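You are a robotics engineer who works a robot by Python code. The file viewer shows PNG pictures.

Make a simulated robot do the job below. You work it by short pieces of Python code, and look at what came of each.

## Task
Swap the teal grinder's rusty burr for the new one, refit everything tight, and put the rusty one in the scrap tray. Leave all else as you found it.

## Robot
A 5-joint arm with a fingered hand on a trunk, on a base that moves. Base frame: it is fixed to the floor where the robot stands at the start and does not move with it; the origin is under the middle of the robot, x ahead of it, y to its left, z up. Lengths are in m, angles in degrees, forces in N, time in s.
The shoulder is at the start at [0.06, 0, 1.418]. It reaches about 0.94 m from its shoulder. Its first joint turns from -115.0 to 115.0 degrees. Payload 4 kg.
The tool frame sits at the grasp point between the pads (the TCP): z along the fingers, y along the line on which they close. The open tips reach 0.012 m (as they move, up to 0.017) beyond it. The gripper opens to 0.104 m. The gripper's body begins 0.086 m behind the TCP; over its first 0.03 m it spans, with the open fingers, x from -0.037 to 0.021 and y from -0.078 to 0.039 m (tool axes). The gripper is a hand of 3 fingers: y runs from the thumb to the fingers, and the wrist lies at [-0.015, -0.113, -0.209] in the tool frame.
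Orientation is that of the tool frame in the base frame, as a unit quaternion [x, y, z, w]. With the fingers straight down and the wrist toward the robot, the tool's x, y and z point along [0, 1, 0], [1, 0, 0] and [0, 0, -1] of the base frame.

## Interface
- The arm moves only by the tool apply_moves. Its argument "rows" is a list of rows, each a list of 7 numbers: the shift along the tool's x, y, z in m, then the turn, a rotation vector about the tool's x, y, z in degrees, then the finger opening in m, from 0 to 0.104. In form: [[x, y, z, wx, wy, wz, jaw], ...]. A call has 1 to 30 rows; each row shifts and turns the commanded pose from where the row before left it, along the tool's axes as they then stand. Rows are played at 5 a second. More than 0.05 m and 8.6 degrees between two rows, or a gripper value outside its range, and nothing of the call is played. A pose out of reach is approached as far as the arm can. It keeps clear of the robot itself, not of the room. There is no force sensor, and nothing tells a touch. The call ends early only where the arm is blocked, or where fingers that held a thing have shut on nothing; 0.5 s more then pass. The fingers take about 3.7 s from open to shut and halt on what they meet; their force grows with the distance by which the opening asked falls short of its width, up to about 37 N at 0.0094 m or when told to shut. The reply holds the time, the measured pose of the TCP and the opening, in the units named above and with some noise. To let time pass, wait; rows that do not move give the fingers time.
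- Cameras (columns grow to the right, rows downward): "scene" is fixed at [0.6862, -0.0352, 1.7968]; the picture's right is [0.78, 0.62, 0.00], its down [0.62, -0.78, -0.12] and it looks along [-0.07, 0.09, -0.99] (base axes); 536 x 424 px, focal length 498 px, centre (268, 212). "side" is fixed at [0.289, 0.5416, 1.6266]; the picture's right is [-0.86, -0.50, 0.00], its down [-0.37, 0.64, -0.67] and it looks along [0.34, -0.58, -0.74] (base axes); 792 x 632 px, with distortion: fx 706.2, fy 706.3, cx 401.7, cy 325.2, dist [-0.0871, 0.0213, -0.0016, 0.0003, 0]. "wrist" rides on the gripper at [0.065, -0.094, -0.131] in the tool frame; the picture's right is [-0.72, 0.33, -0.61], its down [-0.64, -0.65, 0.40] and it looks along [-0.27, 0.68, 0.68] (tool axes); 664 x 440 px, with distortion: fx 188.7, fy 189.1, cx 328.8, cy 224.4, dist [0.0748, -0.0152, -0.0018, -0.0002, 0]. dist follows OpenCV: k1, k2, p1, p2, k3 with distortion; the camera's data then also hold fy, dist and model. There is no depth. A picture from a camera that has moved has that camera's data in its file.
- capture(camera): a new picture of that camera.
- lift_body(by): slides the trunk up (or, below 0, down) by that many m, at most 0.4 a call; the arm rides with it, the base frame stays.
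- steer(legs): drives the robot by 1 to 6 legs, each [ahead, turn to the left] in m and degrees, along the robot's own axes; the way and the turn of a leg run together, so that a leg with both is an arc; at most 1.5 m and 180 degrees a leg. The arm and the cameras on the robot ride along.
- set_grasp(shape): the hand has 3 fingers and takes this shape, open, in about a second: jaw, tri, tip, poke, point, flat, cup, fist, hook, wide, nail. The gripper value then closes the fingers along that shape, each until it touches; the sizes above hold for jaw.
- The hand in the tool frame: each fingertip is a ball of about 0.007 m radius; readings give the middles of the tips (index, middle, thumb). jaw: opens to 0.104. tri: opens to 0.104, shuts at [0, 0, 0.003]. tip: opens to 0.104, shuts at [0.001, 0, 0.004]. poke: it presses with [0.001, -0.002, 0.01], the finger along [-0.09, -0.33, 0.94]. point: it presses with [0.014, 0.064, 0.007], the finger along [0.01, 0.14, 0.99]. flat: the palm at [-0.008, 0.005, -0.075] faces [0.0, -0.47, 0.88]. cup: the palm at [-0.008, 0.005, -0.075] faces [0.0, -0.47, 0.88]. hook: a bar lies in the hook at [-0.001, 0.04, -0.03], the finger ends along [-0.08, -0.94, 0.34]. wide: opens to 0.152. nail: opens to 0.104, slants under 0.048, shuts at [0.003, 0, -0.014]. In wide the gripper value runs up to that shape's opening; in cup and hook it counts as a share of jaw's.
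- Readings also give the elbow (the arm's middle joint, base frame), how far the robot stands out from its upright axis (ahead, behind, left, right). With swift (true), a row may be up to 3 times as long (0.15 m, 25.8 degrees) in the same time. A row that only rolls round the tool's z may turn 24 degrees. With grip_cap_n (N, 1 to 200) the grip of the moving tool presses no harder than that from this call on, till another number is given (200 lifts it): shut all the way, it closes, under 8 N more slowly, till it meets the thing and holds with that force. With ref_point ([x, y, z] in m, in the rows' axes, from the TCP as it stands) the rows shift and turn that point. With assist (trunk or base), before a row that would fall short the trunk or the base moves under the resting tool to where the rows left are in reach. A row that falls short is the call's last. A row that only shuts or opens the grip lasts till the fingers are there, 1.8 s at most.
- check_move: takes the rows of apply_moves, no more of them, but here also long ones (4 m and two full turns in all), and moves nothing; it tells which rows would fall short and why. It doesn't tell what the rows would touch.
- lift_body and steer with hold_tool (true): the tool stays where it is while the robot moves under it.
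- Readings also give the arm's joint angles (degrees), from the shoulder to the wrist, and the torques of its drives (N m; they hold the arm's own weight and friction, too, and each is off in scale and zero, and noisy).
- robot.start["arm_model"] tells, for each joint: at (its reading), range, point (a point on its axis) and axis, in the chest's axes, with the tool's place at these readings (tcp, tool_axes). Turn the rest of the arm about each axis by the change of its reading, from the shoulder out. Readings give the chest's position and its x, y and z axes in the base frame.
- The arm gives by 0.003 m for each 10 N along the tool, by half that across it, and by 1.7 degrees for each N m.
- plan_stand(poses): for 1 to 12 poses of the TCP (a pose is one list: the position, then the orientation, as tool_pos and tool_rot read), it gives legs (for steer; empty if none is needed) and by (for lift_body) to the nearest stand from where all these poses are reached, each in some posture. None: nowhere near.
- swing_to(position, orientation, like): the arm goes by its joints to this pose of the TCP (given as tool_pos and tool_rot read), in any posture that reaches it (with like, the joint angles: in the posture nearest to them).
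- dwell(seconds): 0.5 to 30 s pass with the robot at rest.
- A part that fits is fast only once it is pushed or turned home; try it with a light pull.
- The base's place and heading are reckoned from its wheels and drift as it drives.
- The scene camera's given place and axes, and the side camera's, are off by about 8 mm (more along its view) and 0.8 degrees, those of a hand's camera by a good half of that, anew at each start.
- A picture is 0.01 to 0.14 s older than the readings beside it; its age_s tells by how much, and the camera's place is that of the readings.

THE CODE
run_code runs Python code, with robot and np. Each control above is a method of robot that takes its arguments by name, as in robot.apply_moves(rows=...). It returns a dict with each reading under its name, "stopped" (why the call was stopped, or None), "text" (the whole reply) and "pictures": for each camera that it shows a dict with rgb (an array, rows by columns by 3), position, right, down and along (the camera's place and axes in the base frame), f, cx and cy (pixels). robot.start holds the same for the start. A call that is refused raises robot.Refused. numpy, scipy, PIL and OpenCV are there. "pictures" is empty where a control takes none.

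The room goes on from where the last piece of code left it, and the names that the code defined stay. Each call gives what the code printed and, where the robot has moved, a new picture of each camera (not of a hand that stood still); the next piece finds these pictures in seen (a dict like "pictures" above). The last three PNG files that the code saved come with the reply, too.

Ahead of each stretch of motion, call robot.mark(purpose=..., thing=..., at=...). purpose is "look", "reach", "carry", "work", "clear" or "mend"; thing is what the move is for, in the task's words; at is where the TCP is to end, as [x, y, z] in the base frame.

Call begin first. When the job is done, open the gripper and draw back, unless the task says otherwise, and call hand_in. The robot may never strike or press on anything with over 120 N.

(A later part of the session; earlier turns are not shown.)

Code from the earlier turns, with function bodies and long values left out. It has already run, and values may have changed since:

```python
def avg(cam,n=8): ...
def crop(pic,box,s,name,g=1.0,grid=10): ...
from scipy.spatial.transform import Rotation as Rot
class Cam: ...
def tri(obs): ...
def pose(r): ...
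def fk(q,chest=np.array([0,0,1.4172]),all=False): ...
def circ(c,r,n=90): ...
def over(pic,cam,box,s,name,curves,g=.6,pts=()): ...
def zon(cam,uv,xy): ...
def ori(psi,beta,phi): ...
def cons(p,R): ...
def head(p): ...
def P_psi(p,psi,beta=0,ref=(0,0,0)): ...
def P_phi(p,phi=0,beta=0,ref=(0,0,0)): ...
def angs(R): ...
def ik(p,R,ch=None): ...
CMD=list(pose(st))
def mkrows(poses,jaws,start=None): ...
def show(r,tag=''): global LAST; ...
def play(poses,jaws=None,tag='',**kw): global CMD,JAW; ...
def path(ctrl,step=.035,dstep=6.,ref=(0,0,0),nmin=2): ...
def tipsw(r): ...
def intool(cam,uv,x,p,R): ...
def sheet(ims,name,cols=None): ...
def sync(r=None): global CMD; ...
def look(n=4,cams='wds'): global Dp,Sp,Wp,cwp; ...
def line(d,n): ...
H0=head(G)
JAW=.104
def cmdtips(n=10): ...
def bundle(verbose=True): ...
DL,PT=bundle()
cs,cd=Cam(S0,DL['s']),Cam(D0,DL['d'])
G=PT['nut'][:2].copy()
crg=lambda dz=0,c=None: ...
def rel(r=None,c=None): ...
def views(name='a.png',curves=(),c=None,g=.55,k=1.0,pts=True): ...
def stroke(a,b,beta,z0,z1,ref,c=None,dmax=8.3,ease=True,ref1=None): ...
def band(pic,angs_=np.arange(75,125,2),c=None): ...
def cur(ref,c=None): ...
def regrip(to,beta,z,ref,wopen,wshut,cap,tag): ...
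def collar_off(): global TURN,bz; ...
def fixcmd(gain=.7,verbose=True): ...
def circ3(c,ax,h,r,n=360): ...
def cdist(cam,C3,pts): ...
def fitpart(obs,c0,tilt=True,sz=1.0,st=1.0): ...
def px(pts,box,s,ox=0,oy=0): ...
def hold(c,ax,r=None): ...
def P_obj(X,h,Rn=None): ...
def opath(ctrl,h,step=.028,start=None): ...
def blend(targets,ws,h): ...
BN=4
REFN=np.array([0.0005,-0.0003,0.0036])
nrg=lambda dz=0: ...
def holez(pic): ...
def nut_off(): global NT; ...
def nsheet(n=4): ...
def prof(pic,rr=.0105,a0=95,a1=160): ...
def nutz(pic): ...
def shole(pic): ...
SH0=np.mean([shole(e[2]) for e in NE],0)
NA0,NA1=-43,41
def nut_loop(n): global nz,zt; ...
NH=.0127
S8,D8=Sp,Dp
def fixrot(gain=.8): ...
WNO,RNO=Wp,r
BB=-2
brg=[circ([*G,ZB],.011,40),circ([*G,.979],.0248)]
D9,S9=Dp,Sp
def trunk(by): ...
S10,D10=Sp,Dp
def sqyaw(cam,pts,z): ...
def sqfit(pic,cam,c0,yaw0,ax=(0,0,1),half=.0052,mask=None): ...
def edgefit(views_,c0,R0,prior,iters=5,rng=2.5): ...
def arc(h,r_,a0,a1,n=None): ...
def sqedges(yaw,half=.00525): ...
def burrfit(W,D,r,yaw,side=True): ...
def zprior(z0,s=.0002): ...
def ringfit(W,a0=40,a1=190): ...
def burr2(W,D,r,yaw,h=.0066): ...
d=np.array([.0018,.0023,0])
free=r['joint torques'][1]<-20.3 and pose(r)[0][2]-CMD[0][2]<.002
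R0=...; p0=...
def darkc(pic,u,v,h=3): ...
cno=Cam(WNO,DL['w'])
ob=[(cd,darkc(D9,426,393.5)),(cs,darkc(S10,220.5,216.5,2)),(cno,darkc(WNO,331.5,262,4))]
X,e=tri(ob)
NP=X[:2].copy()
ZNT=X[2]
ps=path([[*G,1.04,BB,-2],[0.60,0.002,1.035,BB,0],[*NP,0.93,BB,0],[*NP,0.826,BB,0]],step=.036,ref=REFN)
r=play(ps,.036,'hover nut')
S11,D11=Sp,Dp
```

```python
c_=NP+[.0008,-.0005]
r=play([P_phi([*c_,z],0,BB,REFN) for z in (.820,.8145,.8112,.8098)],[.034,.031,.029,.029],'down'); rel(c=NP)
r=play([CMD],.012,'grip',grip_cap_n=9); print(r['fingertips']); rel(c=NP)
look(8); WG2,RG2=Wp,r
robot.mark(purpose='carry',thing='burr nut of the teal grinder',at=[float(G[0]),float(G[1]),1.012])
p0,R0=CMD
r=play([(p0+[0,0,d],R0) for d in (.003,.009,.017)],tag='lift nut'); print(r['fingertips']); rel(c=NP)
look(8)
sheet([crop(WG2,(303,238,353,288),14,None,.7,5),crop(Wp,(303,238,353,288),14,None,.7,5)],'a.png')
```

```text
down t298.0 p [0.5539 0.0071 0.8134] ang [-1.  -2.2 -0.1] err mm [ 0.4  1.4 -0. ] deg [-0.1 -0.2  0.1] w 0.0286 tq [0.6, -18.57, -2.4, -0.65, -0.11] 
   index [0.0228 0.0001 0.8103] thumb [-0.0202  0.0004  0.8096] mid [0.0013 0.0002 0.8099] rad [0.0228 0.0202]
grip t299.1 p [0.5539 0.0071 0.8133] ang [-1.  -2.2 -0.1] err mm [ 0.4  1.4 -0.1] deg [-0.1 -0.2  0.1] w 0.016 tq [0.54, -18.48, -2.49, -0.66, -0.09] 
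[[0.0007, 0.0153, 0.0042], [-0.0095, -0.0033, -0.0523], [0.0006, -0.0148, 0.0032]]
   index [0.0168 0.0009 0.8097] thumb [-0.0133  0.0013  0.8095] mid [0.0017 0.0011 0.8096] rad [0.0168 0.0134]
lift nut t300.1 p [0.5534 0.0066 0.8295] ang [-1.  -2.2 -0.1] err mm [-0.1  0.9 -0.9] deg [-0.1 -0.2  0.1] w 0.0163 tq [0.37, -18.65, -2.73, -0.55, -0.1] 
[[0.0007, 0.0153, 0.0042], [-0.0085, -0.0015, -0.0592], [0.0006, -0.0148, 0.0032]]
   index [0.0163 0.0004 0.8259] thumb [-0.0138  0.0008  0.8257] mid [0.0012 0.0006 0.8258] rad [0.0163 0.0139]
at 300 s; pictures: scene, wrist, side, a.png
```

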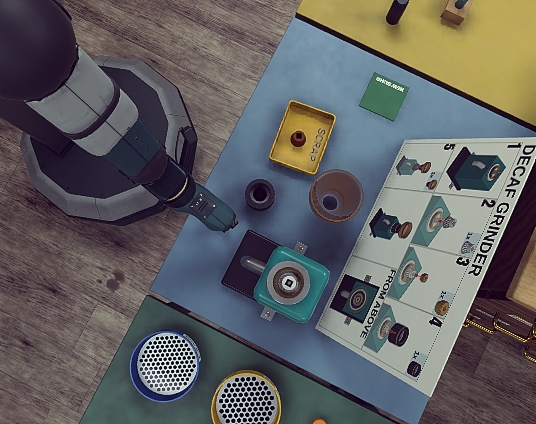

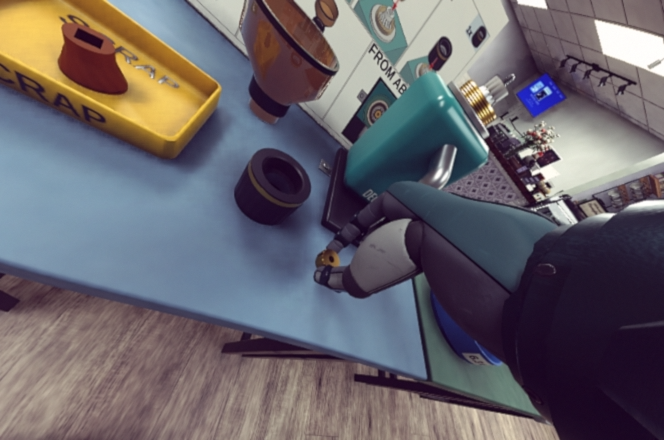

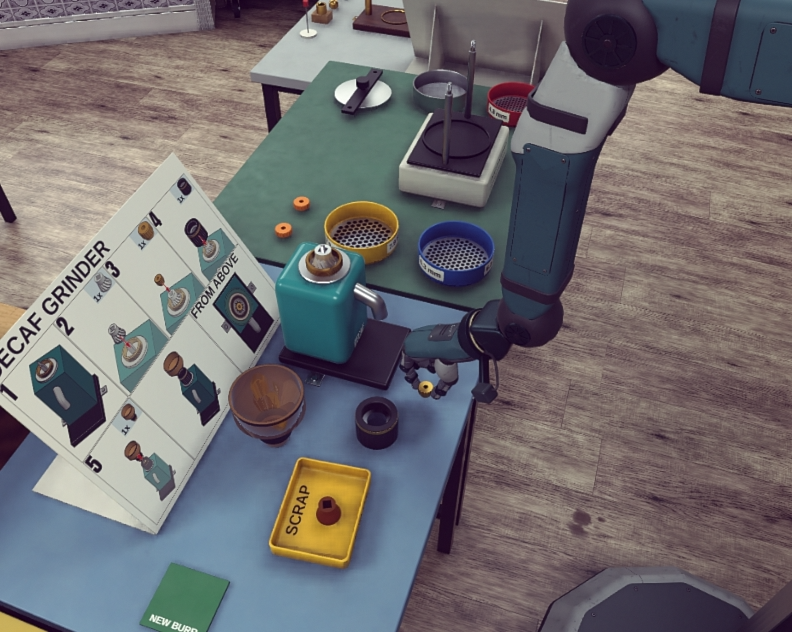

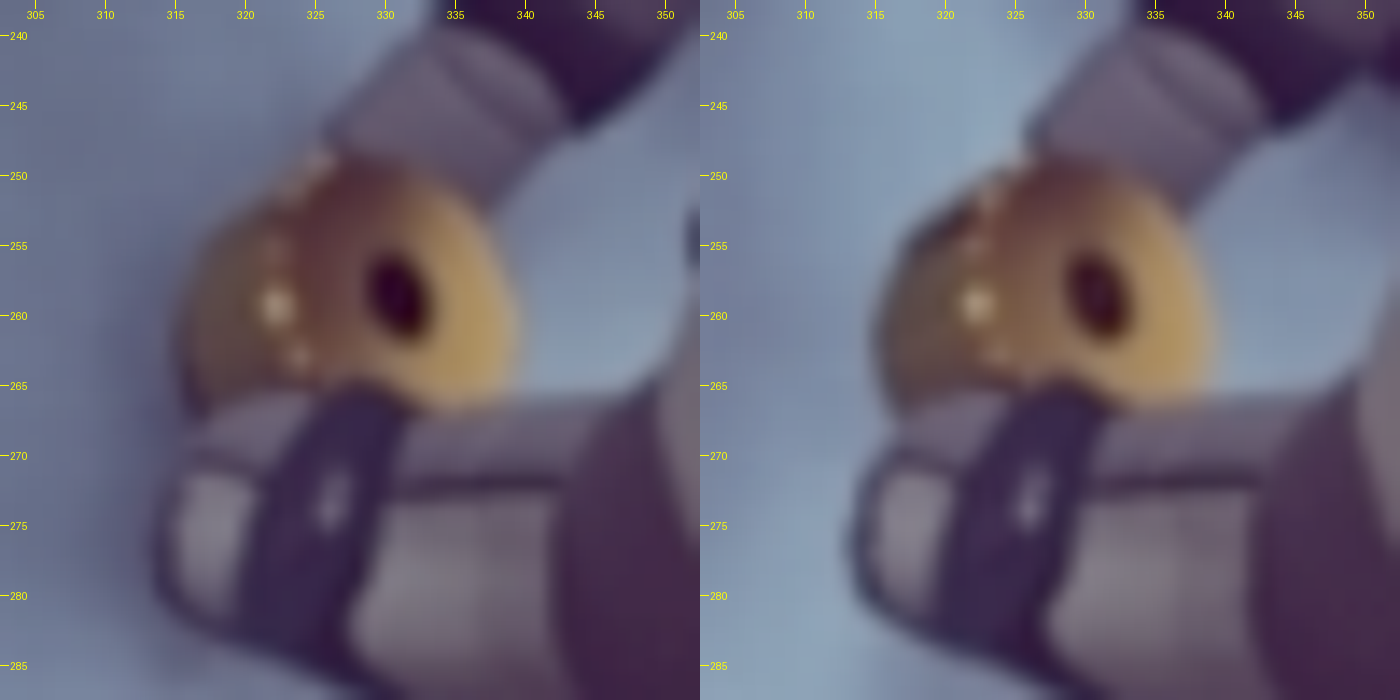

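```python
def nutfit(W,D,r,h=.0049,c_=None,ref=np.array([.0006,0,.0036])):
    c_=G if c_ is None else c_
    p,R=pose(r); ps_=angs(R)[0]; piv=p+R@ref; cw_=Cam(W,DL['w']); out=[]
    dv=np.degrees(np.arctan2(*(cd.p[:2]-piv[:2])[::-1])); dw=np.degrees(np.arctan2(*(cw_.p[:2]-piv[:2])[::-1]))
    VV=[[(W,cw_,[arc(0,.003,0,345,16),arc(0,.0104,ps_-120,ps_+50),arc(-.0122,.0104,dw-80,dw+10)])]]
    if D is not None: VV.append([(D,cd,[arc(0,.003,0,345,16),arc(0,.0104,-70,140),arc(-.0122,.0104,dv-75,dv+5)])])
    for V in VV:
        pic,cam=V[0][:2]; u=cam.proj(piv+[0,0,h]); u=darkc(pic,*u,3); u=darkc(pic,*u,3); c0=cam.atz(u,piv[2]+h)
        c,Rb,e=edgefit(V,c0,np.eye(3),lambda c,Rb:np.r_[zprior(piv[2]+h)(c,Rb),Rot.from_matrix(Rb).as_rotvec()[2]/.01],rng=1.8)
        print('  top',np.round((c[:2]-c_)*1e3,1),round(c[2],4),'axis',np.round(Rb[:2,2],3),'bottom',np.round(((c-NH*Rb[:,2])[:2]-c_)*1e3,1),'res',e); out.append((c,Rb,[c+cv@Rb.T for cv in V[0][2]]))
    print('  pivot',np.round((piv[:2]-c_)*1e3,1))
    return out
print('free-standing'); nutfit(WNO,None,RNO,h=.0047,c_=NP)
print('gripped'); nutfit(WG2,None,RG2,c_=NP); print('lifted'); nutfit(Wp,Dp,r,c_=NP)
fixcmd()
ps=path([[*NP,0.95,BB,0],[0.61,0.0,1.04,BB,0],[G[0]-.003,G[1],1.05,BB,0],[*G,1.017,BB,0]],step=.034,ref=REFN)
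print(robot.check_move(rows=mkrows(ps,JAW))['text'])
r=play(ps,tag='carry nut'); print(r['fingertips']); rel(); fixrot(); fixcmd()
look(10); o=nutfit(Wp,Dp,r)
sheet([over(Wp,cwp,(295,238,350,288),14,None,o[0][2]+brg[:1],.75),over(Dp,cd,(303,222,343,268),15,None,o[1][2]+brg[:1],.75)],'a.png')
```

```text
free-standing
  top [-0.1 -0. ] 0.8148 axis [0.009 0.1  ] bottom [-0.2 -1.3] res 0.18
  pivot [0.9 0.9]
gripped
  top [ 3.4 -0.7] 0.8146 axis [0.054 0.034] bottom [ 2.8 -1.1] res 0.24
  pivot [1.5 1. ]
lifted
  top [ 2.5 -0.4] 0.8308 axis [ 0.051 -0.009] bottom [ 1.8 -0.3] res 0.12
  top [1.6 0.4] 0.8308 axis [0.097 0.078] bottom [ 0.4 -0.6] res 0.15
  pivot [1.  0.5]
   cmd drift mm [ 0.1 -0.3  0.3]
every row is in reach
fingertips at the last pose, as now bent (base frame): [[0.744, -0.013, 1.018], [0.723, -0.022, 1.08], [0.713, -0.013, 1.017]]
carry nut t303.2 p [ 0.728  -0.0133  1.0213] ang [-2.8 -2.1  0.2] err mm [0.2 0.3 0.7] deg [ 0.2 -0.1 -0.3] w 0.017 tq [0.46, -21.58, -6.63, -0.7, -0.13] 
[[0.0, 0.0158, 0.0042], [-0.0085, -0.0015, -0.0592], [-0.0002, -0.0154, 0.0021]]
   index [ 0.0163 -0.001   1.0177] thumb [-0.0149  0.0003  1.0186] mid [ 0.0007 -0.0004  1.0182] rad [0.0163 0.0149]
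   cmd drift mm [-0.2 -0.2  0.5]
  top [ 1.4 -0.2] 1.0226 axis [0.087 0.05 ] bottom [ 0.3 -0.8] res 0.23
  top [1.8 1.6] 1.0226 axis [0.078 0.139] bottom [ 0.8 -0.2] res 0.15
  pivot [0.5 0.4]
at 303 s; pictures: scene, wrist, side, a.png
```

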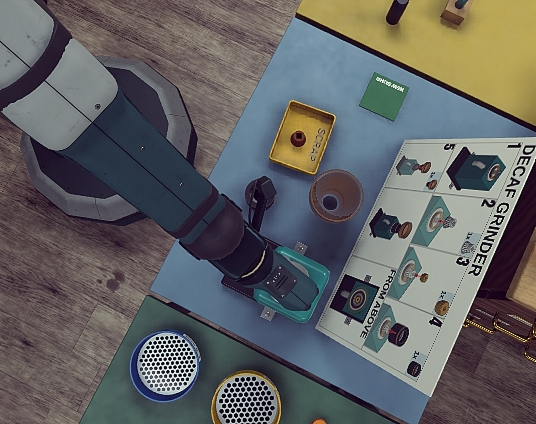

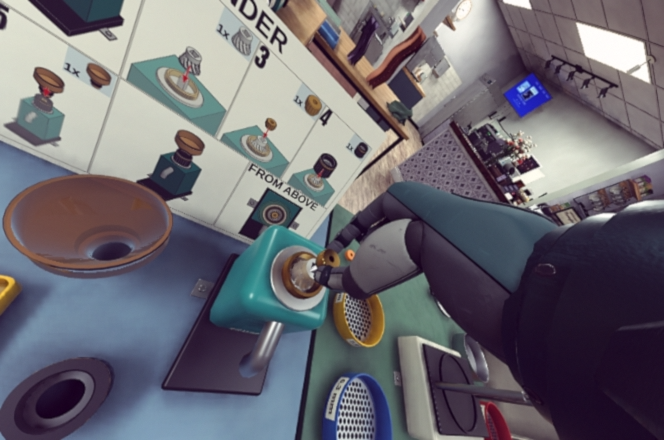

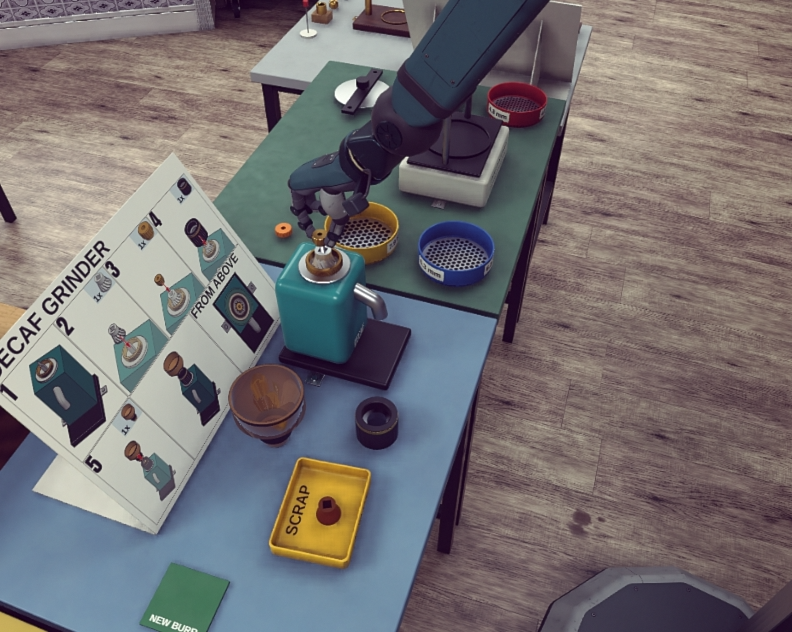

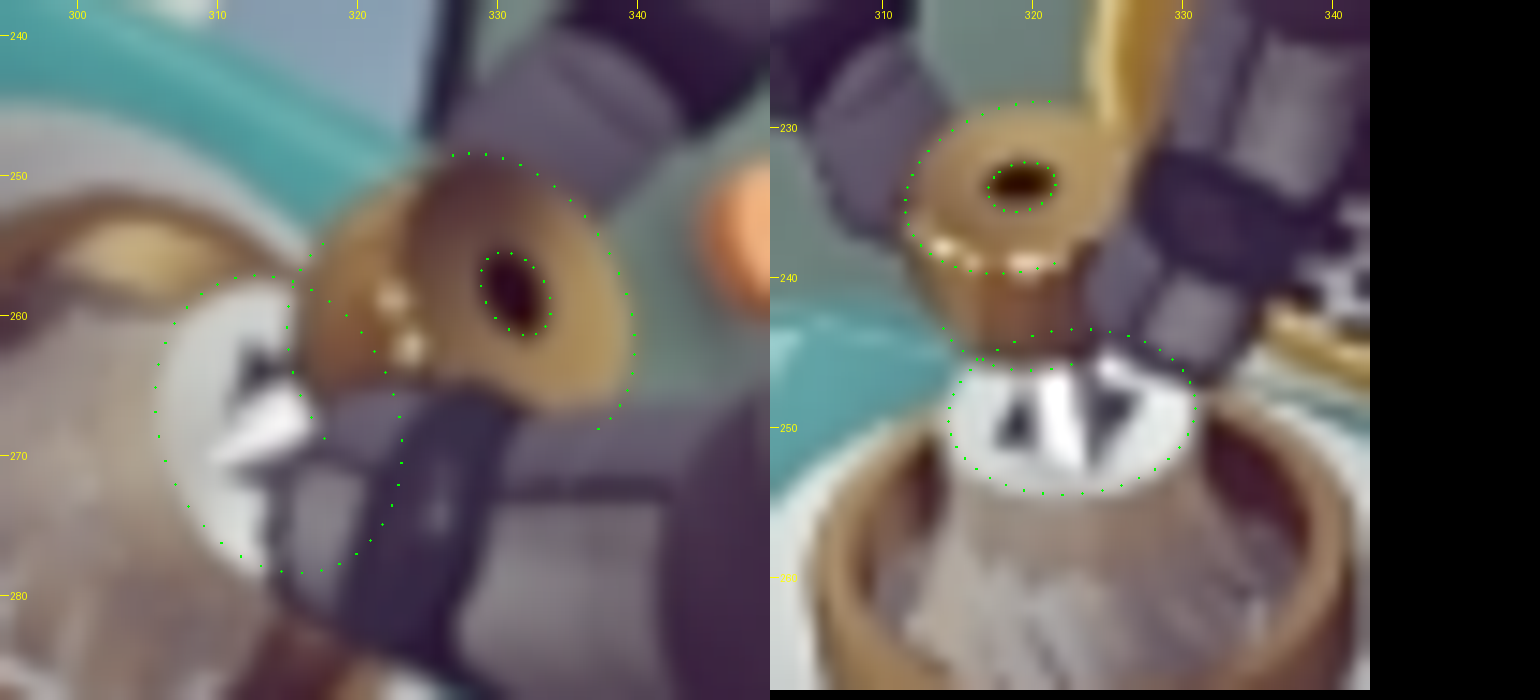

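```python
c0=CMD[0]+CMD[1]@REFN; print(c0)
GN=c0[:2]+[-.0011,-.0003]
ps=[P_phi([*(c0[:2]+(GN-c0[:2])*w),c0[2]-dz],1.0*w,BB-4*w,REFN) for w,dz in ((.6,.001),(1,.003),(1,.005),(1,.007),(1,.0085),(1,.0097))]
r=play(ps,tag='nut on'); print(r['fingertips']); rel()
look(10); o=nutfit(Wp,Dp,r); print(holez(Dp))
sheet([over(Wp,cwp,(295,238,350,288),14,None,[circ([*G,1.0134],.0104,40)],.75),over(Dp,cd,(303,222,343,268),15,None,[circ([*G,1.0134],.0104,40)],.75)],'a.png')
```

```text
[ 0.7275 -0.0132  1.0174]
nut on t304.8 p [ 0.7252 -0.0126  1.0116] ang [-3.5 -5.9  0.9] err mm [-1.1  1.4  0.3] deg [-0.1  0.1  0.2] w 0.017 tq [0.52, -21.26, -6.69, -0.95, -0.08] 
[[0.0, 0.0158, 0.0042], [-0.0085, -0.0015, -0.0592], [-0.0002, -0.0154, 0.0021]]
   index [ 0.0137 -0.0005  1.009 ] thumb [-0.0175  0.0012  1.0079] mid [-0.0019  0.0004  1.0085] rad [0.0137 0.0175]
  top [-1.1  0.1] 1.0129 axis [0.084 0.134] bottom [-2.1 -1.6] res 0.16
  top [-0.4  0.1] 1.0129 axis [-0.045 -0.025] bottom [0.2 0.4] res 0.15
  pivot [-2.   1.1]
(array([321.18, 239.45]), np.float64(1.01281))
at 305 s; pictures: scene, wrist, side, a.png
```

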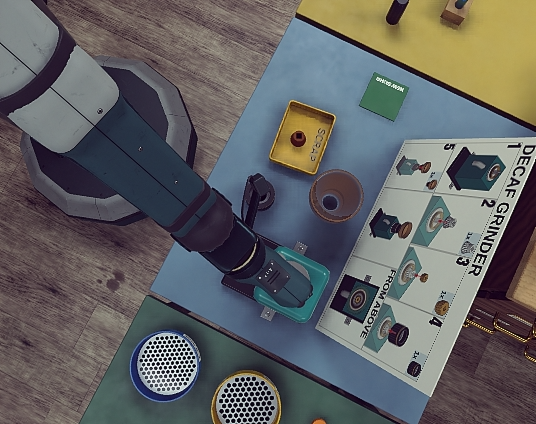

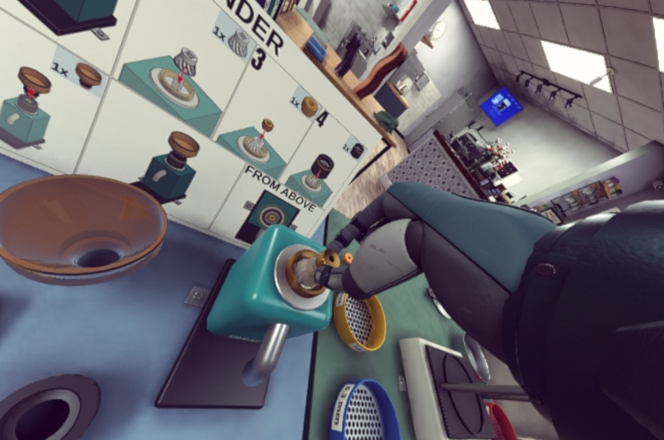

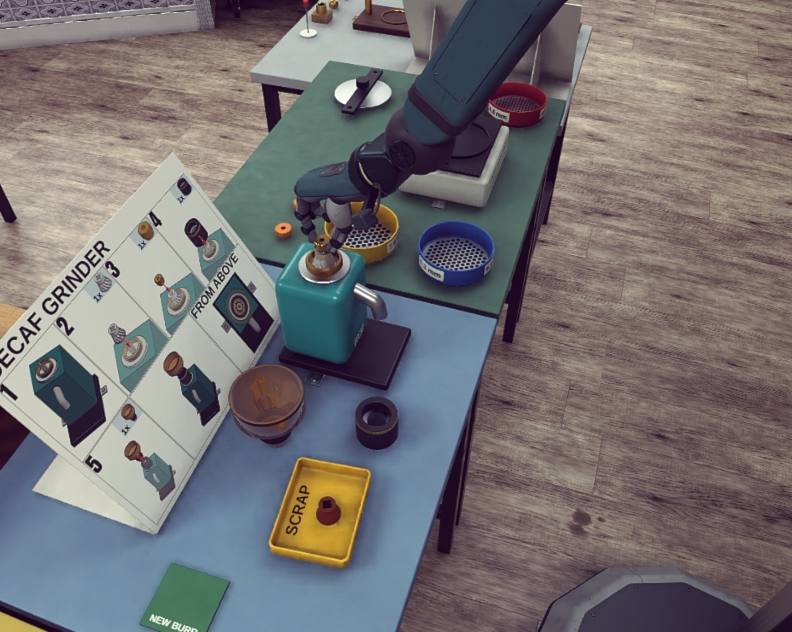

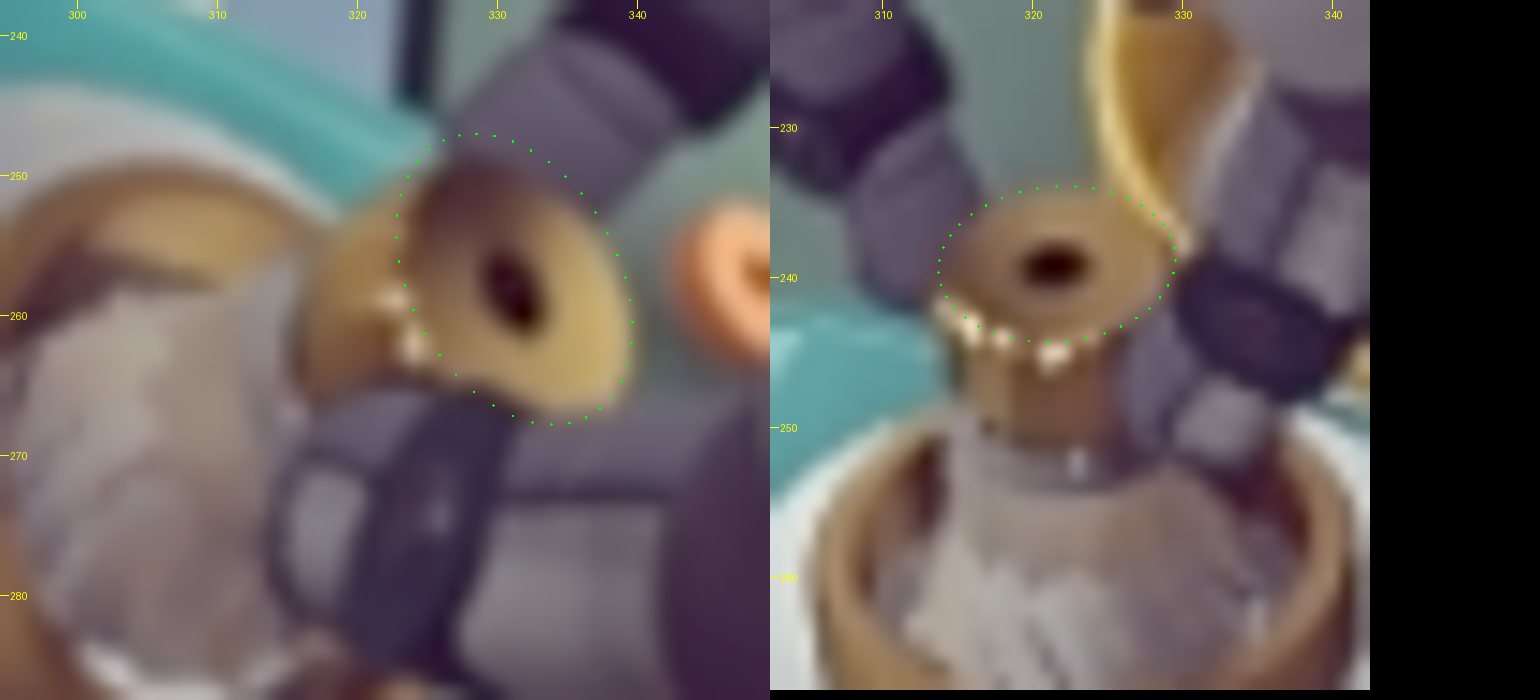

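```python
robot.mark(purpose='work',thing='burr nut of the teal grinder',at=[float(G[0]),float(G[1]),1.009])
c0=CMD[0]+CMD[1]@REFN; a0=angs(CMD[1])[0]-H0
ps=[]
for a,w in ((a0,.3),(-6,.6),(-11.5,.8),(-17,1),(-22.5,1),(-28,1),(-33,1),(-36,1)):
    ps.append(P_psi([*(c0[:2]+(G-c0[:2])*w*.7),c0[2]-.0012*min(1,w*1.6)],H0+a,-6+4*max(0,(-a-6)/30),REFN))
r=play(ps,tag='start nut'); print(r['fingertips']); rel()
look(10); print(holez(Dp),shole(Sp)-SH0)
views(curves=[circ([*G,1.0132],.0104,40)],c=[*G,1.008],k=.5,g=.7)
```

```text
start nut t306.8 p [ 0.7258 -0.0149  1.0097] ang [-37.1  -2.2  30.5] err mm [-0.2  0.2  0.4] deg [-0.  -0.2  0.1] w 0.0171 tq [1.92, -19.28, -4.97, -0.55, -0.19] 
[[0.0005, 0.0151, 0.0039], [-0.008, -0.0024, -0.0589], [-0.0002, -0.0154, 0.0021]]
   index [ 0.0118 -0.0091  1.0072] thumb [-0.0135  0.0081  1.0072] mid [-0.0009 -0.0005  1.0072] rad [0.0149 0.0157]
(array([322.43, 238.64]), np.float64(1.01402)) [ 0.1572 -0.1636]
at 307 s; pictures: scene, wrist, side, a.png
```

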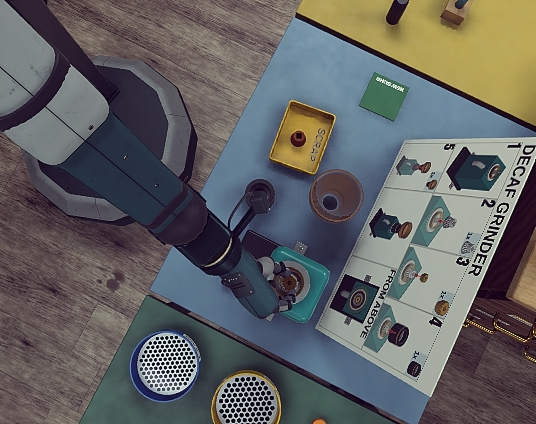

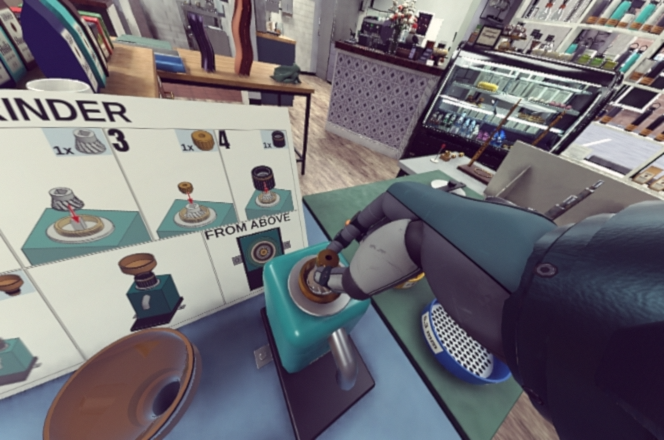

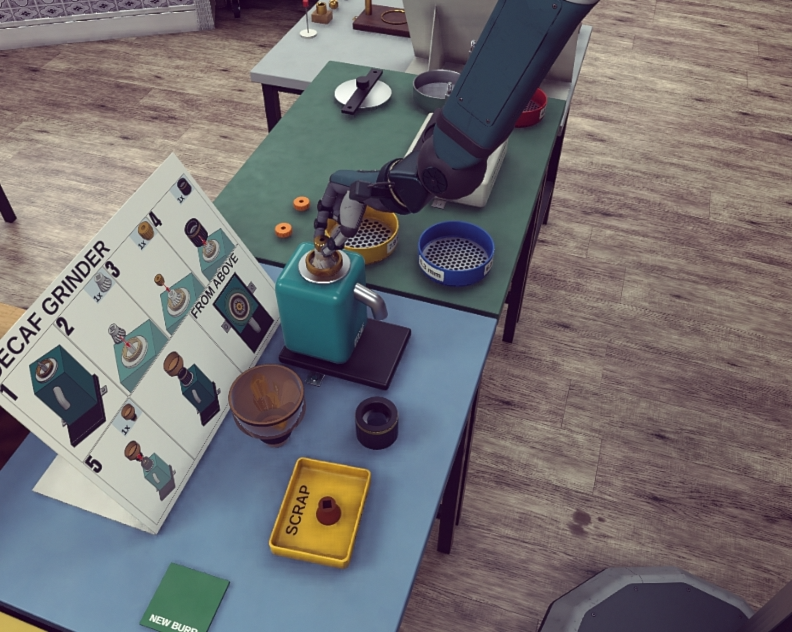

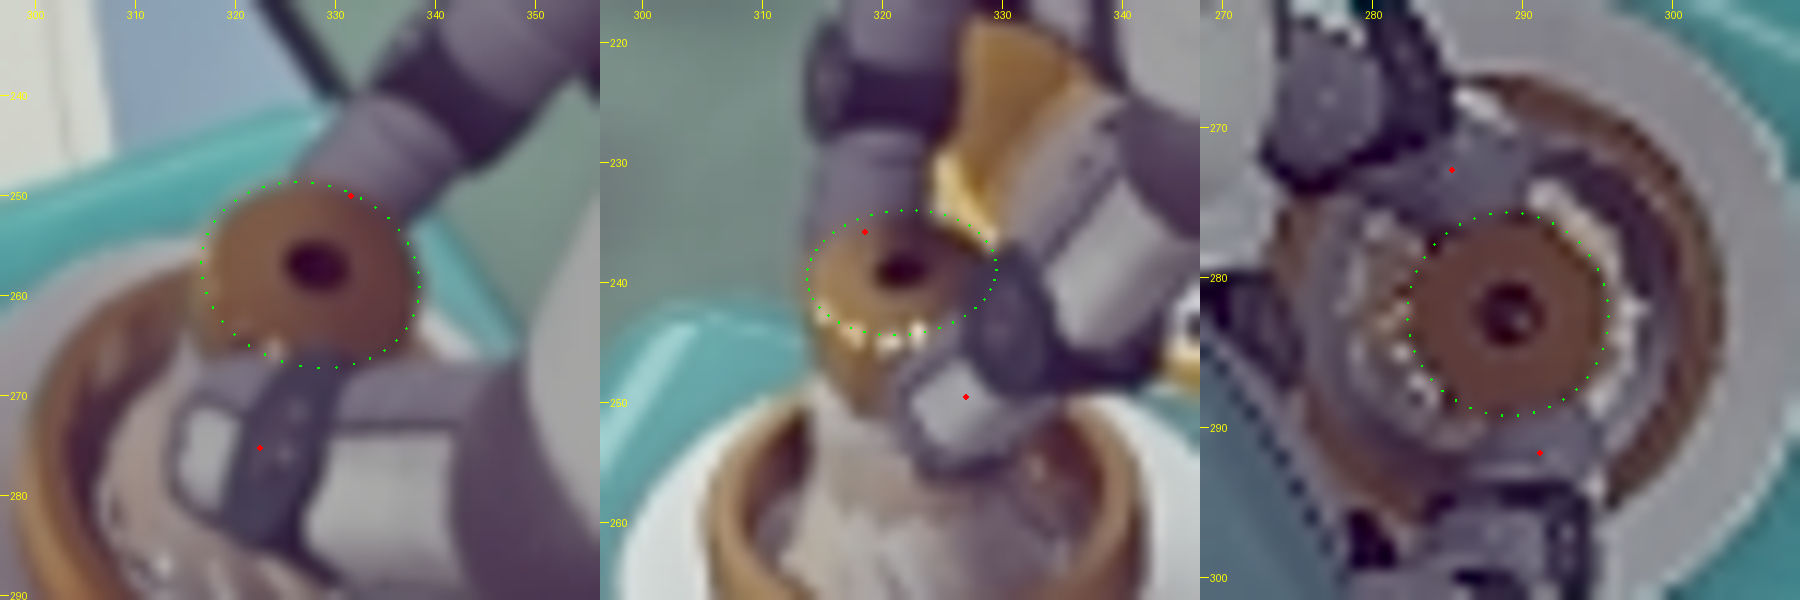

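```python
NON=34; NE2=[]
def nut_on(cap=9):
    global NON
    top=max(1.0102,1.0134-NON/360*.0009); z=top-.0043; fixcmd(.5)
    a,z0=cur(REFN); b0=angs(CMD[1])[1]
    ps=stroke(a,NA1,BN,z0,z,REFN,dmax=8.4)
    if abs(b0-BN)>1:
        n=len(ps)+2; ps=[P_phi([*G,z0+(z-z0)*u],angs(CMD[1])[2]*(1-u)+u*angs(ps[-1][1])[2],b0+(BN-b0)*u,REFN) for u in np.linspace(0,1,n+1)[1:]]
    r=play([CMD]+ps,.030,'back')
    if r['stopped']: return None
    fixrot(.5)
    r=play([CMD],.012,'grip',grip_cap_n=cap); f=np.array(r['fingertips'])
    if r['stopped'] or abs(f[0,0])>.006: print('bad grip',f); return None
    look(6); NE2.append((Wp,Dp,Sp,r)); print('  at',NON,'top',nutz(Dp)[1],'hole',np.round(darkc(Dp,321.6,240,2),2),np.round(shole(Sp)-SH0,2))
    r=play(stroke(NA1,NA0,BN,z,z-.0004,REFN),tag='turn'); NON+=NA1-NA0; f=np.array(r['fingertips']); print('   lag mm',round((f[0,0]-f[2,0])*1e3,1),f[[0,2]].tolist())
    return None if r['stopped'] or abs(f[0,0]-f[2,0])>.0045 else r
for i in range(4):
    if nut_on() is None: break
def nsheet2(n=4):
    E=NE2[-n:]
    sheet([crop(e[0],(300,235,355,290),8,None,.6) for e in E]+[crop(e[1],(302,225,342,265),11,None,.6) for e in E],'a.png',len(E))
nsheet2()
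```

```text
cmd drift mm [-0.2  0.1  0.1]
back t311.3 p [ 0.7258 -0.0117  1.0121] ang [ 39.9   4.1 -34.6] err mm [-1.2 -0.2 -0.1] deg [-0.2 -0.   0.2] w 0.0314 tq [0.7, -20.94, -6.0, -0.5, -0.06] 
grip t312.6 p [ 0.7262 -0.0111  1.0128] ang [ 39.9   4.1 -34.6] err mm [-0.8  0.4  0.6] deg [-0.1 -0.   0.1] w 0.0194 tq [0.26, -21.31, -5.53, -0.65, -0.09] 
  at 34 top 1011.64 hole [321.39 239.08] [ 0.58 -0.86]
turn t316.1 p [ 0.7265 -0.0149  1.013 ] ang [-44.1   4.1  35.1] err mm [0.3 0.3 1.8] deg [-0.   0.2  0.1] w 0.0189 tq [0.77, -19.41, -4.81, -0.34, -0.1] 
   lag mm 0.9 [[0.0006, 0.0142, 0.0027], [-0.0003, -0.0163, 0.0023]]
   cmd drift mm [0.3 0.  0.1]
back t320.3 p [ 0.726  -0.012   1.0127] ang [ 39.8   3.8 -34.6] err mm [-1.  -0.5  0.7] deg [-0.  -0.3 -0. ] w 0.0325 tq [0.32, -20.77, -5.64, -0.57, -0.1] 
grip t321.8 p [ 0.726  -0.0102  1.0114] ang [ 39.7   3.8 -34.6] err mm [-1.   1.3 -0.6] deg [ 0.  -0.2 -0.1] w 0.018 tq [1.48, -20.23, -4.69, -0.24, -0.14] 
  at 118 top 1012.56 hole [321.46 239.08] [ 0.54 -0.73]
turn t325.3 p [ 0.7265 -0.0154  1.0116] ang [-44.3   4.2  35.1] err mm [ 0.3 -0.2  0.6] deg [ 0.   0.2 -0.1] w 0.0176 tq [0.3, -20.08, -4.78, -0.56, -0.16] 
   lag mm 0.7 [[0.0013, 0.0133, 0.0048], [0.0006, -0.0167, 0.0032]]
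   cmd drift mm [-0.3 -0.5 -0.2]
back t329.6 p [ 0.7273 -0.0107  1.0129] ang [ 39.7   4.1 -34.4] err mm [0.3 0.8 1.1] deg [ 0.   0.1 -0. ] w 0.0317 tq [0.79, -20.41, -5.86, -0.53, -0.15] 
grip t330.9 p [ 0.7279 -0.0121  1.0119] ang [ 39.7   4.1 -34.4] err mm [ 0.9 -0.6  0.1] deg [ 0.  0. -0.] w 0.019 tq [-0.27, -21.23, -5.44, -0.62, -0.06] 
  at 202 top 1011.91 hole [321.28 239.26] [ 0.76 -0.94]
turn t334.3 p [ 0.7266 -0.0149  1.0112] ang [-44.    4.1  35.2] err mm [0.4 0.3 0.4] deg [0.  0.1 0.2] w 0.0199 tq [1.2, -20.35, -4.98, -0.72, -0.12] 
   lag mm 1.6 [[0.0005, 0.0141, 0.0033], [-0.0011, -0.0165, 0.0018]]
   cmd drift mm [0.2 0.1 0.2]
back t338.5 p [ 0.7266 -0.0114  1.0109] ang [ 39.9   4.3 -34.6] err mm [-0.4  0.1 -0.7] deg [-0.3  0.1  0.1] w 0.0284 tq [0.46, -21.35, -5.85, -0.61, 0.0] 
grip t339.8 p [ 0.7277 -0.0119  1.0109] ang [ 39.9   4.3 -34.6] err mm [ 0.7 -0.4 -0.7] deg [-0.1  0.1  0.1] w 0.016 tq [0.45, -20.78, -4.78, -0.4, -0.1] 
  at 286 top 1011.79 hole [321.4 239.2] [ 0.66 -0.74]
turn t343.2 p [ 0.7257 -0.0146  1.0097] ang [-44.2   4.   35.4] err mm [-0.5  0.6 -0.9] deg [ 0.1 -0.1  0. ] w 0.0169 tq [-0.44, -19.69, -4.2, -0.19, -0.16] 
   lag mm -0.3 [[-0.0001, 0.0136, 0.0031], [0.0002, -0.0168, 0.0035]]
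at 343 s; pictures: scene, wrist, side, a.png
```

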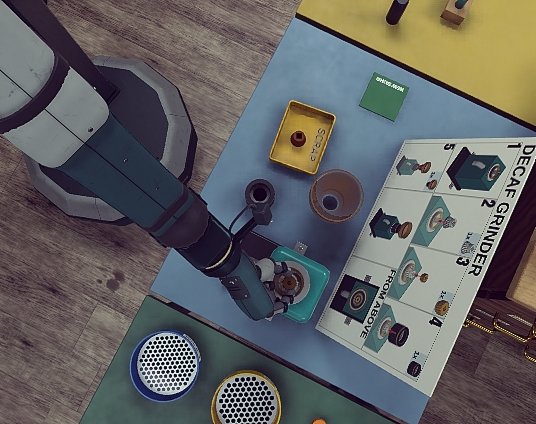

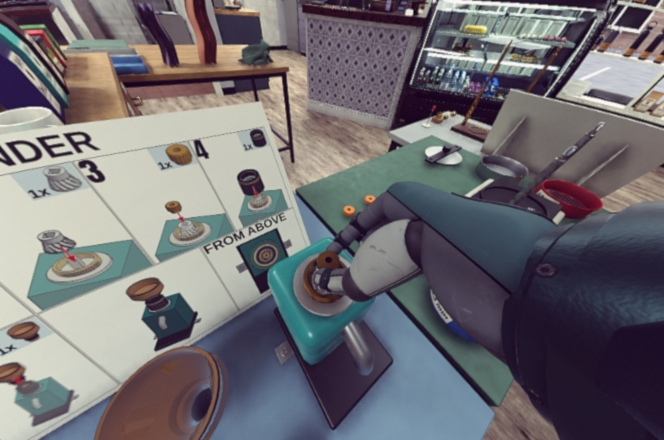

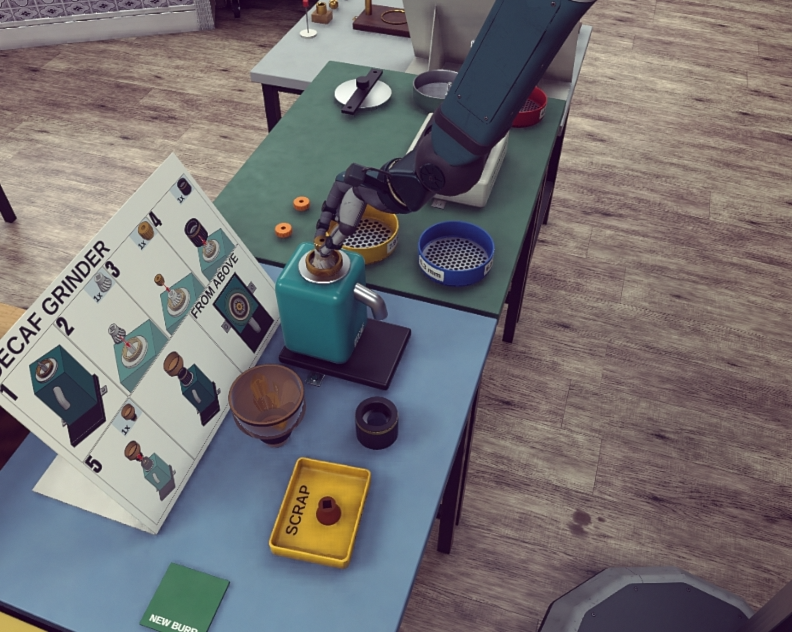

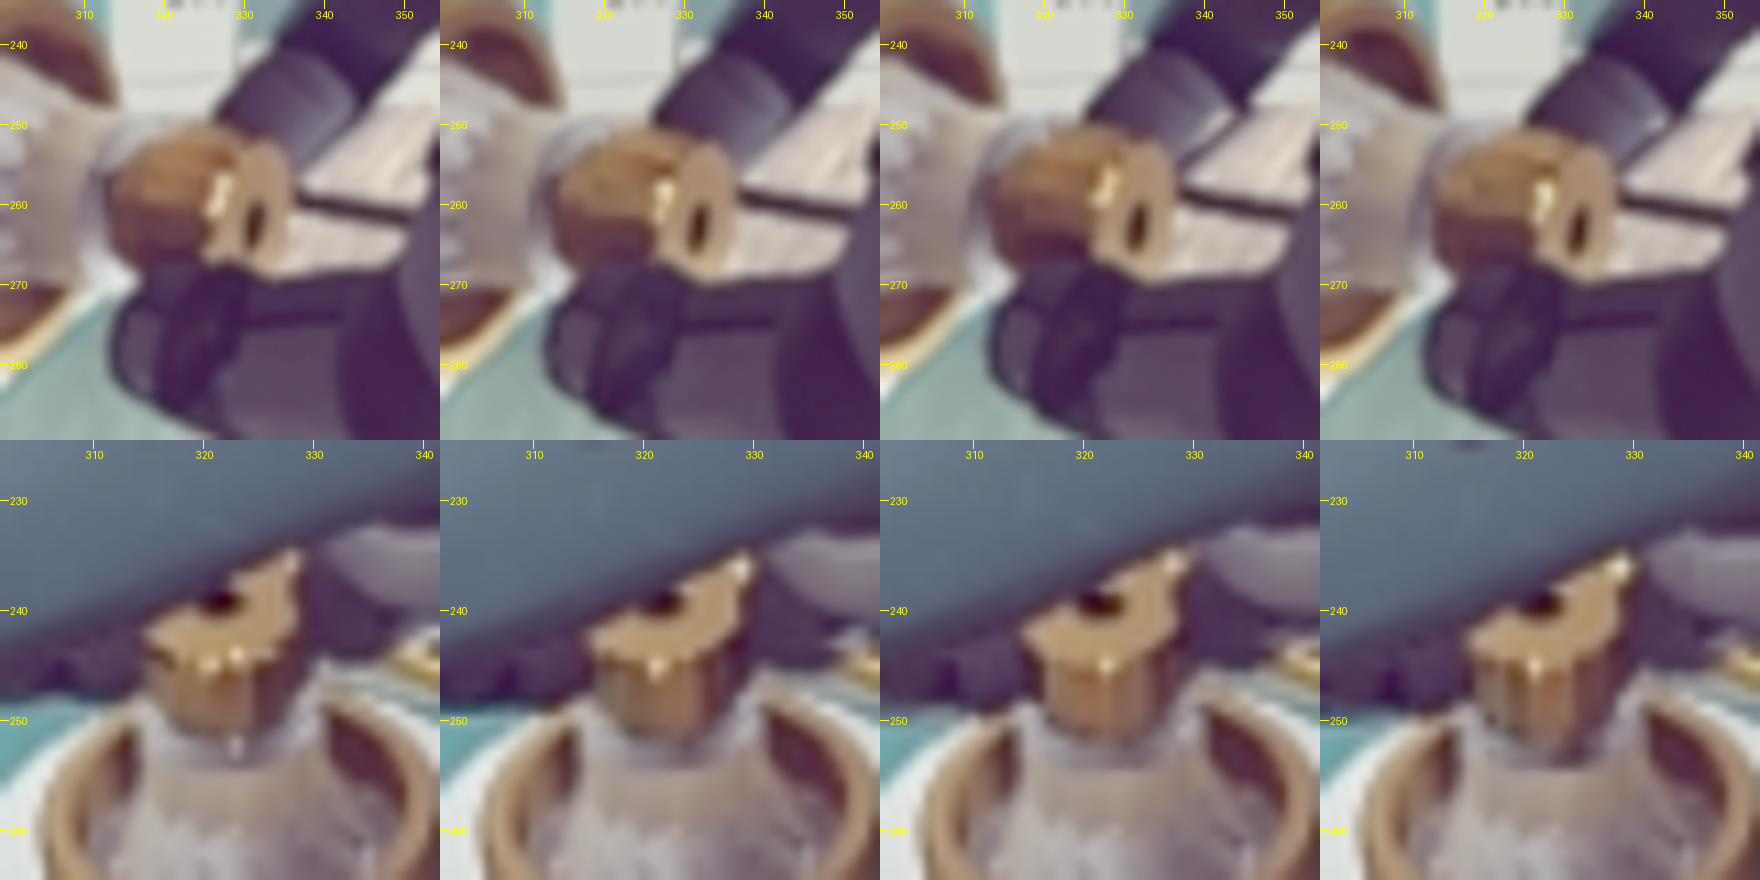

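```python
for i in range(6):
    if nut_on() is None: break
E=NE2[::3]
sheet([crop(e[0],(300,235,355,290),8,None,.6) for e in E]+[crop(e[1],(302,225,342,265),11,None,.6) for e in E]+[crop(e[2],(268,262,308,302),11,None,.6) for e in E],'a.png',len(E))
```

```text
cmd drift mm [-0.1  0.1 -0.7]
back t347.3 p [ 0.7255 -0.0116  1.012 ] ang [ 39.7   4.2 -34.3] err mm [-1.5 -0.1  0.6] deg [-0.   0.2 -0.1] w 0.0312 tq [0.73, -20.8, -5.92, -0.64, -0.14] 
grip t348.8 p [ 0.7278 -0.0114  1.0116] ang [ 39.6   4.1 -34.2] err mm [0.8 0.1 0.2] deg [ 0.2  0.2 -0.1] w 0.0157 tq [1.02, -19.83, -4.39, -0.1, -0.11] 
  at 370 top 1011.63 hole [321.33 239.55] [ 0.65 -0.89]
turn t352.2 p [ 0.7256 -0.0144  1.0118] ang [-44.1   3.9  35.3] err mm [-0.6  0.8  1.4] deg [-0.  -0.1  0.1] w 0.0162 tq [-0.33, -20.81, -4.8, -0.4, -0.15] 
   lag mm 0.1 [[0.0, 0.0136, 0.0035], [-0.0001, -0.0156, 0.0031]]
   cmd drift mm [ 0.1  0.3 -0.5]
back t356.4 p [ 0.7265 -0.0122  1.0123] ang [ 39.8   4.1 -34.5] err mm [-0.5 -0.7  1.1] deg [-0.1  0.1  0. ] w 0.0312 tq [0.89, -20.58, -5.67, -0.6, -0.11] 
grip t357.7 p [ 0.7259 -0.0116  1.0119] ang [ 39.8   4.1 -34.4] err mm [-1.1 -0.1  0.7] deg [0.1 0.1 0. ] w 0.0157 tq [-0.47, -21.66, -6.18, -0.85, -0.06] 
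  at 454 top 1010.86 hole [321.33 239.51] [ 0.54 -1.  ]
turn t361.1 p [ 0.7249 -0.0145  1.0112] ang [-44.2   4.   35.4] err mm [-1.3  0.7  1. ] deg [ 0.1 -0.1  0. ] w 0.0151 tq [0.93, -21.18, -6.36, -1.12, -0.04] 
   lag mm -1.1 [[0.0, 0.0156, 0.0033], [0.0011, -0.0154, 0.0026]]
   cmd drift mm [ 0.5 -0.  -0.2]
back t365.3 p [ 0.7271 -0.0105  1.0115] ang [ 40.    4.1 -34.5] err mm [0.1 1.  0.5] deg [-0.1  0.   0.2] w 0.0301 tq [0.46, -20.85, -5.58, -0.62, -0.02] 
grip t366.6 p [ 0.7274 -0.0108  1.0111] ang [ 39.9   3.9 -34.5] err mm [0.4 0.7 0.1] deg [ 0.  -0.1  0. ] w 0.0187 tq [-0.19, -21.45, -5.6, -0.6, -0.07] 
  at 538 top 1010.95 hole [321.36 239.51] [ 0.6  -0.78]
turn t370.0 p [ 0.7265 -0.0143  1.0111] ang [-44.4   4.   35.4] err mm [0.3 0.9 1.1] deg [ 0.1 -0.1 -0.2] w 0.019 tq [0.01, -19.65, -4.14, -0.23, -0.17] 
   lag mm 1.2 [[0.0006, 0.0147, 0.0032], [-0.0006, -0.0157, 0.0027]]
   cmd drift mm [-0.2  0.3 -0.1]
back t374.2 p [ 0.726  -0.0103  1.0098] ang [ 39.6   4.  -34.5] err mm [-1.   1.2 -1. ] deg [-0.  -0.1 -0.2] w 0.0295 tq [0.75, -20.77, -5.91, -0.5, -0.07] 
grip t376.0 p [ 0.726  -0.0108  1.0095] ang [ 39.5   3.9 -34.3] err mm [-1.   0.7 -1.3] deg [ 0.2  0.  -0.2] w 0.017 tq [0.94, -22.37, -5.99, -0.81, -0.16] 
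  at 622 top 1011.41 hole [321.41 239.46] [ 0.11 -0.06]
turn t379.5 p [ 0.7255 -0.0151  1.0103] ang [-44.1   3.8  35.3] err mm [-0.7  0.1  0.5] deg [-0.1 -0.2  0.1] w 0.0153 tq [2.2, -20.95, -5.12, -0.75, -0.15] 
   lag mm 0.4 [[0.0006, 0.0146, 0.0043], [0.0002, -0.0167, 0.0028]]
   cmd drift mm [-0.2  0.1  0.1]
back t383.8 p [ 0.7286 -0.011   1.0103] ang [ 39.7   3.9 -34.7] err mm [ 1.6  0.5 -0.3] deg [-0.1 -0.2 -0. ] w 0.0287 tq [0.71, -20.63, -5.93, -0.52, -0.07] 
grip t385.1 p [ 0.7291 -0.0112  1.01  ] ang [ 39.6   3.9 -34.4] err mm [ 2.1  0.3 -0.6] deg [ 0.2  0.  -0.1] w 0.0185 tq [0.31, -20.5, -5.33, -0.49, -0.1] 
  at 706 top 1010.29 hole [321.27 239.62] [ 0.68 -0.85]
turn t388.5 p [ 0.7272 -0.0148  1.0095] ang [-44.1   3.9  35.3] err mm [ 1.   0.4 -0.1] deg [-0.  -0.1  0.1] w 0.0172 tq [-0.46, -21.41, -5.58, -0.72, -0.1] 
   lag mm 1.3 [[0.0012, 0.0141, 0.0042], [-0.0001, -0.017, 0.0032]]
   cmd drift mm [-0.4 -0.1 -0.8]
back t392.8 p [ 0.7268 -0.0105  1.0116] ang [ 39.8   4.  -34.3] err mm [-0.2  1.   1.3] deg [ 0.1  0.1 -0. ] w 0.032 tq [0.71, -20.63, -5.96, -0.51, -0.06] 
grip t394.8 p [ 0.7268 -0.0105  1.0118] ang [ 39.8   4.  -34.3] err mm [-0.2  1.   1.5] deg [ 0.1  0.  -0. ] w 0.0199 tq [0.34, -19.76, -5.63, -0.35, -0.1] 
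  at 790 top 1010.77 hole [321.36 239.59] [0.03 0.05]
turn t398.3 p [ 0.7261 -0.0139  1.0094] ang [-44.1   3.9  35.3] err mm [-0.1  1.3  0. ] deg [-0.  -0.1  0.1] w 0.0194 tq [0.52, -20.84, -6.32, -0.87, -0.11] 
   lag mm 0.1 [[-0.0004, 0.0149, 0.0035], [-0.0005, -0.0174, 0.003]]
at 398 s; pictures: scene, wrist, side, a.png
```

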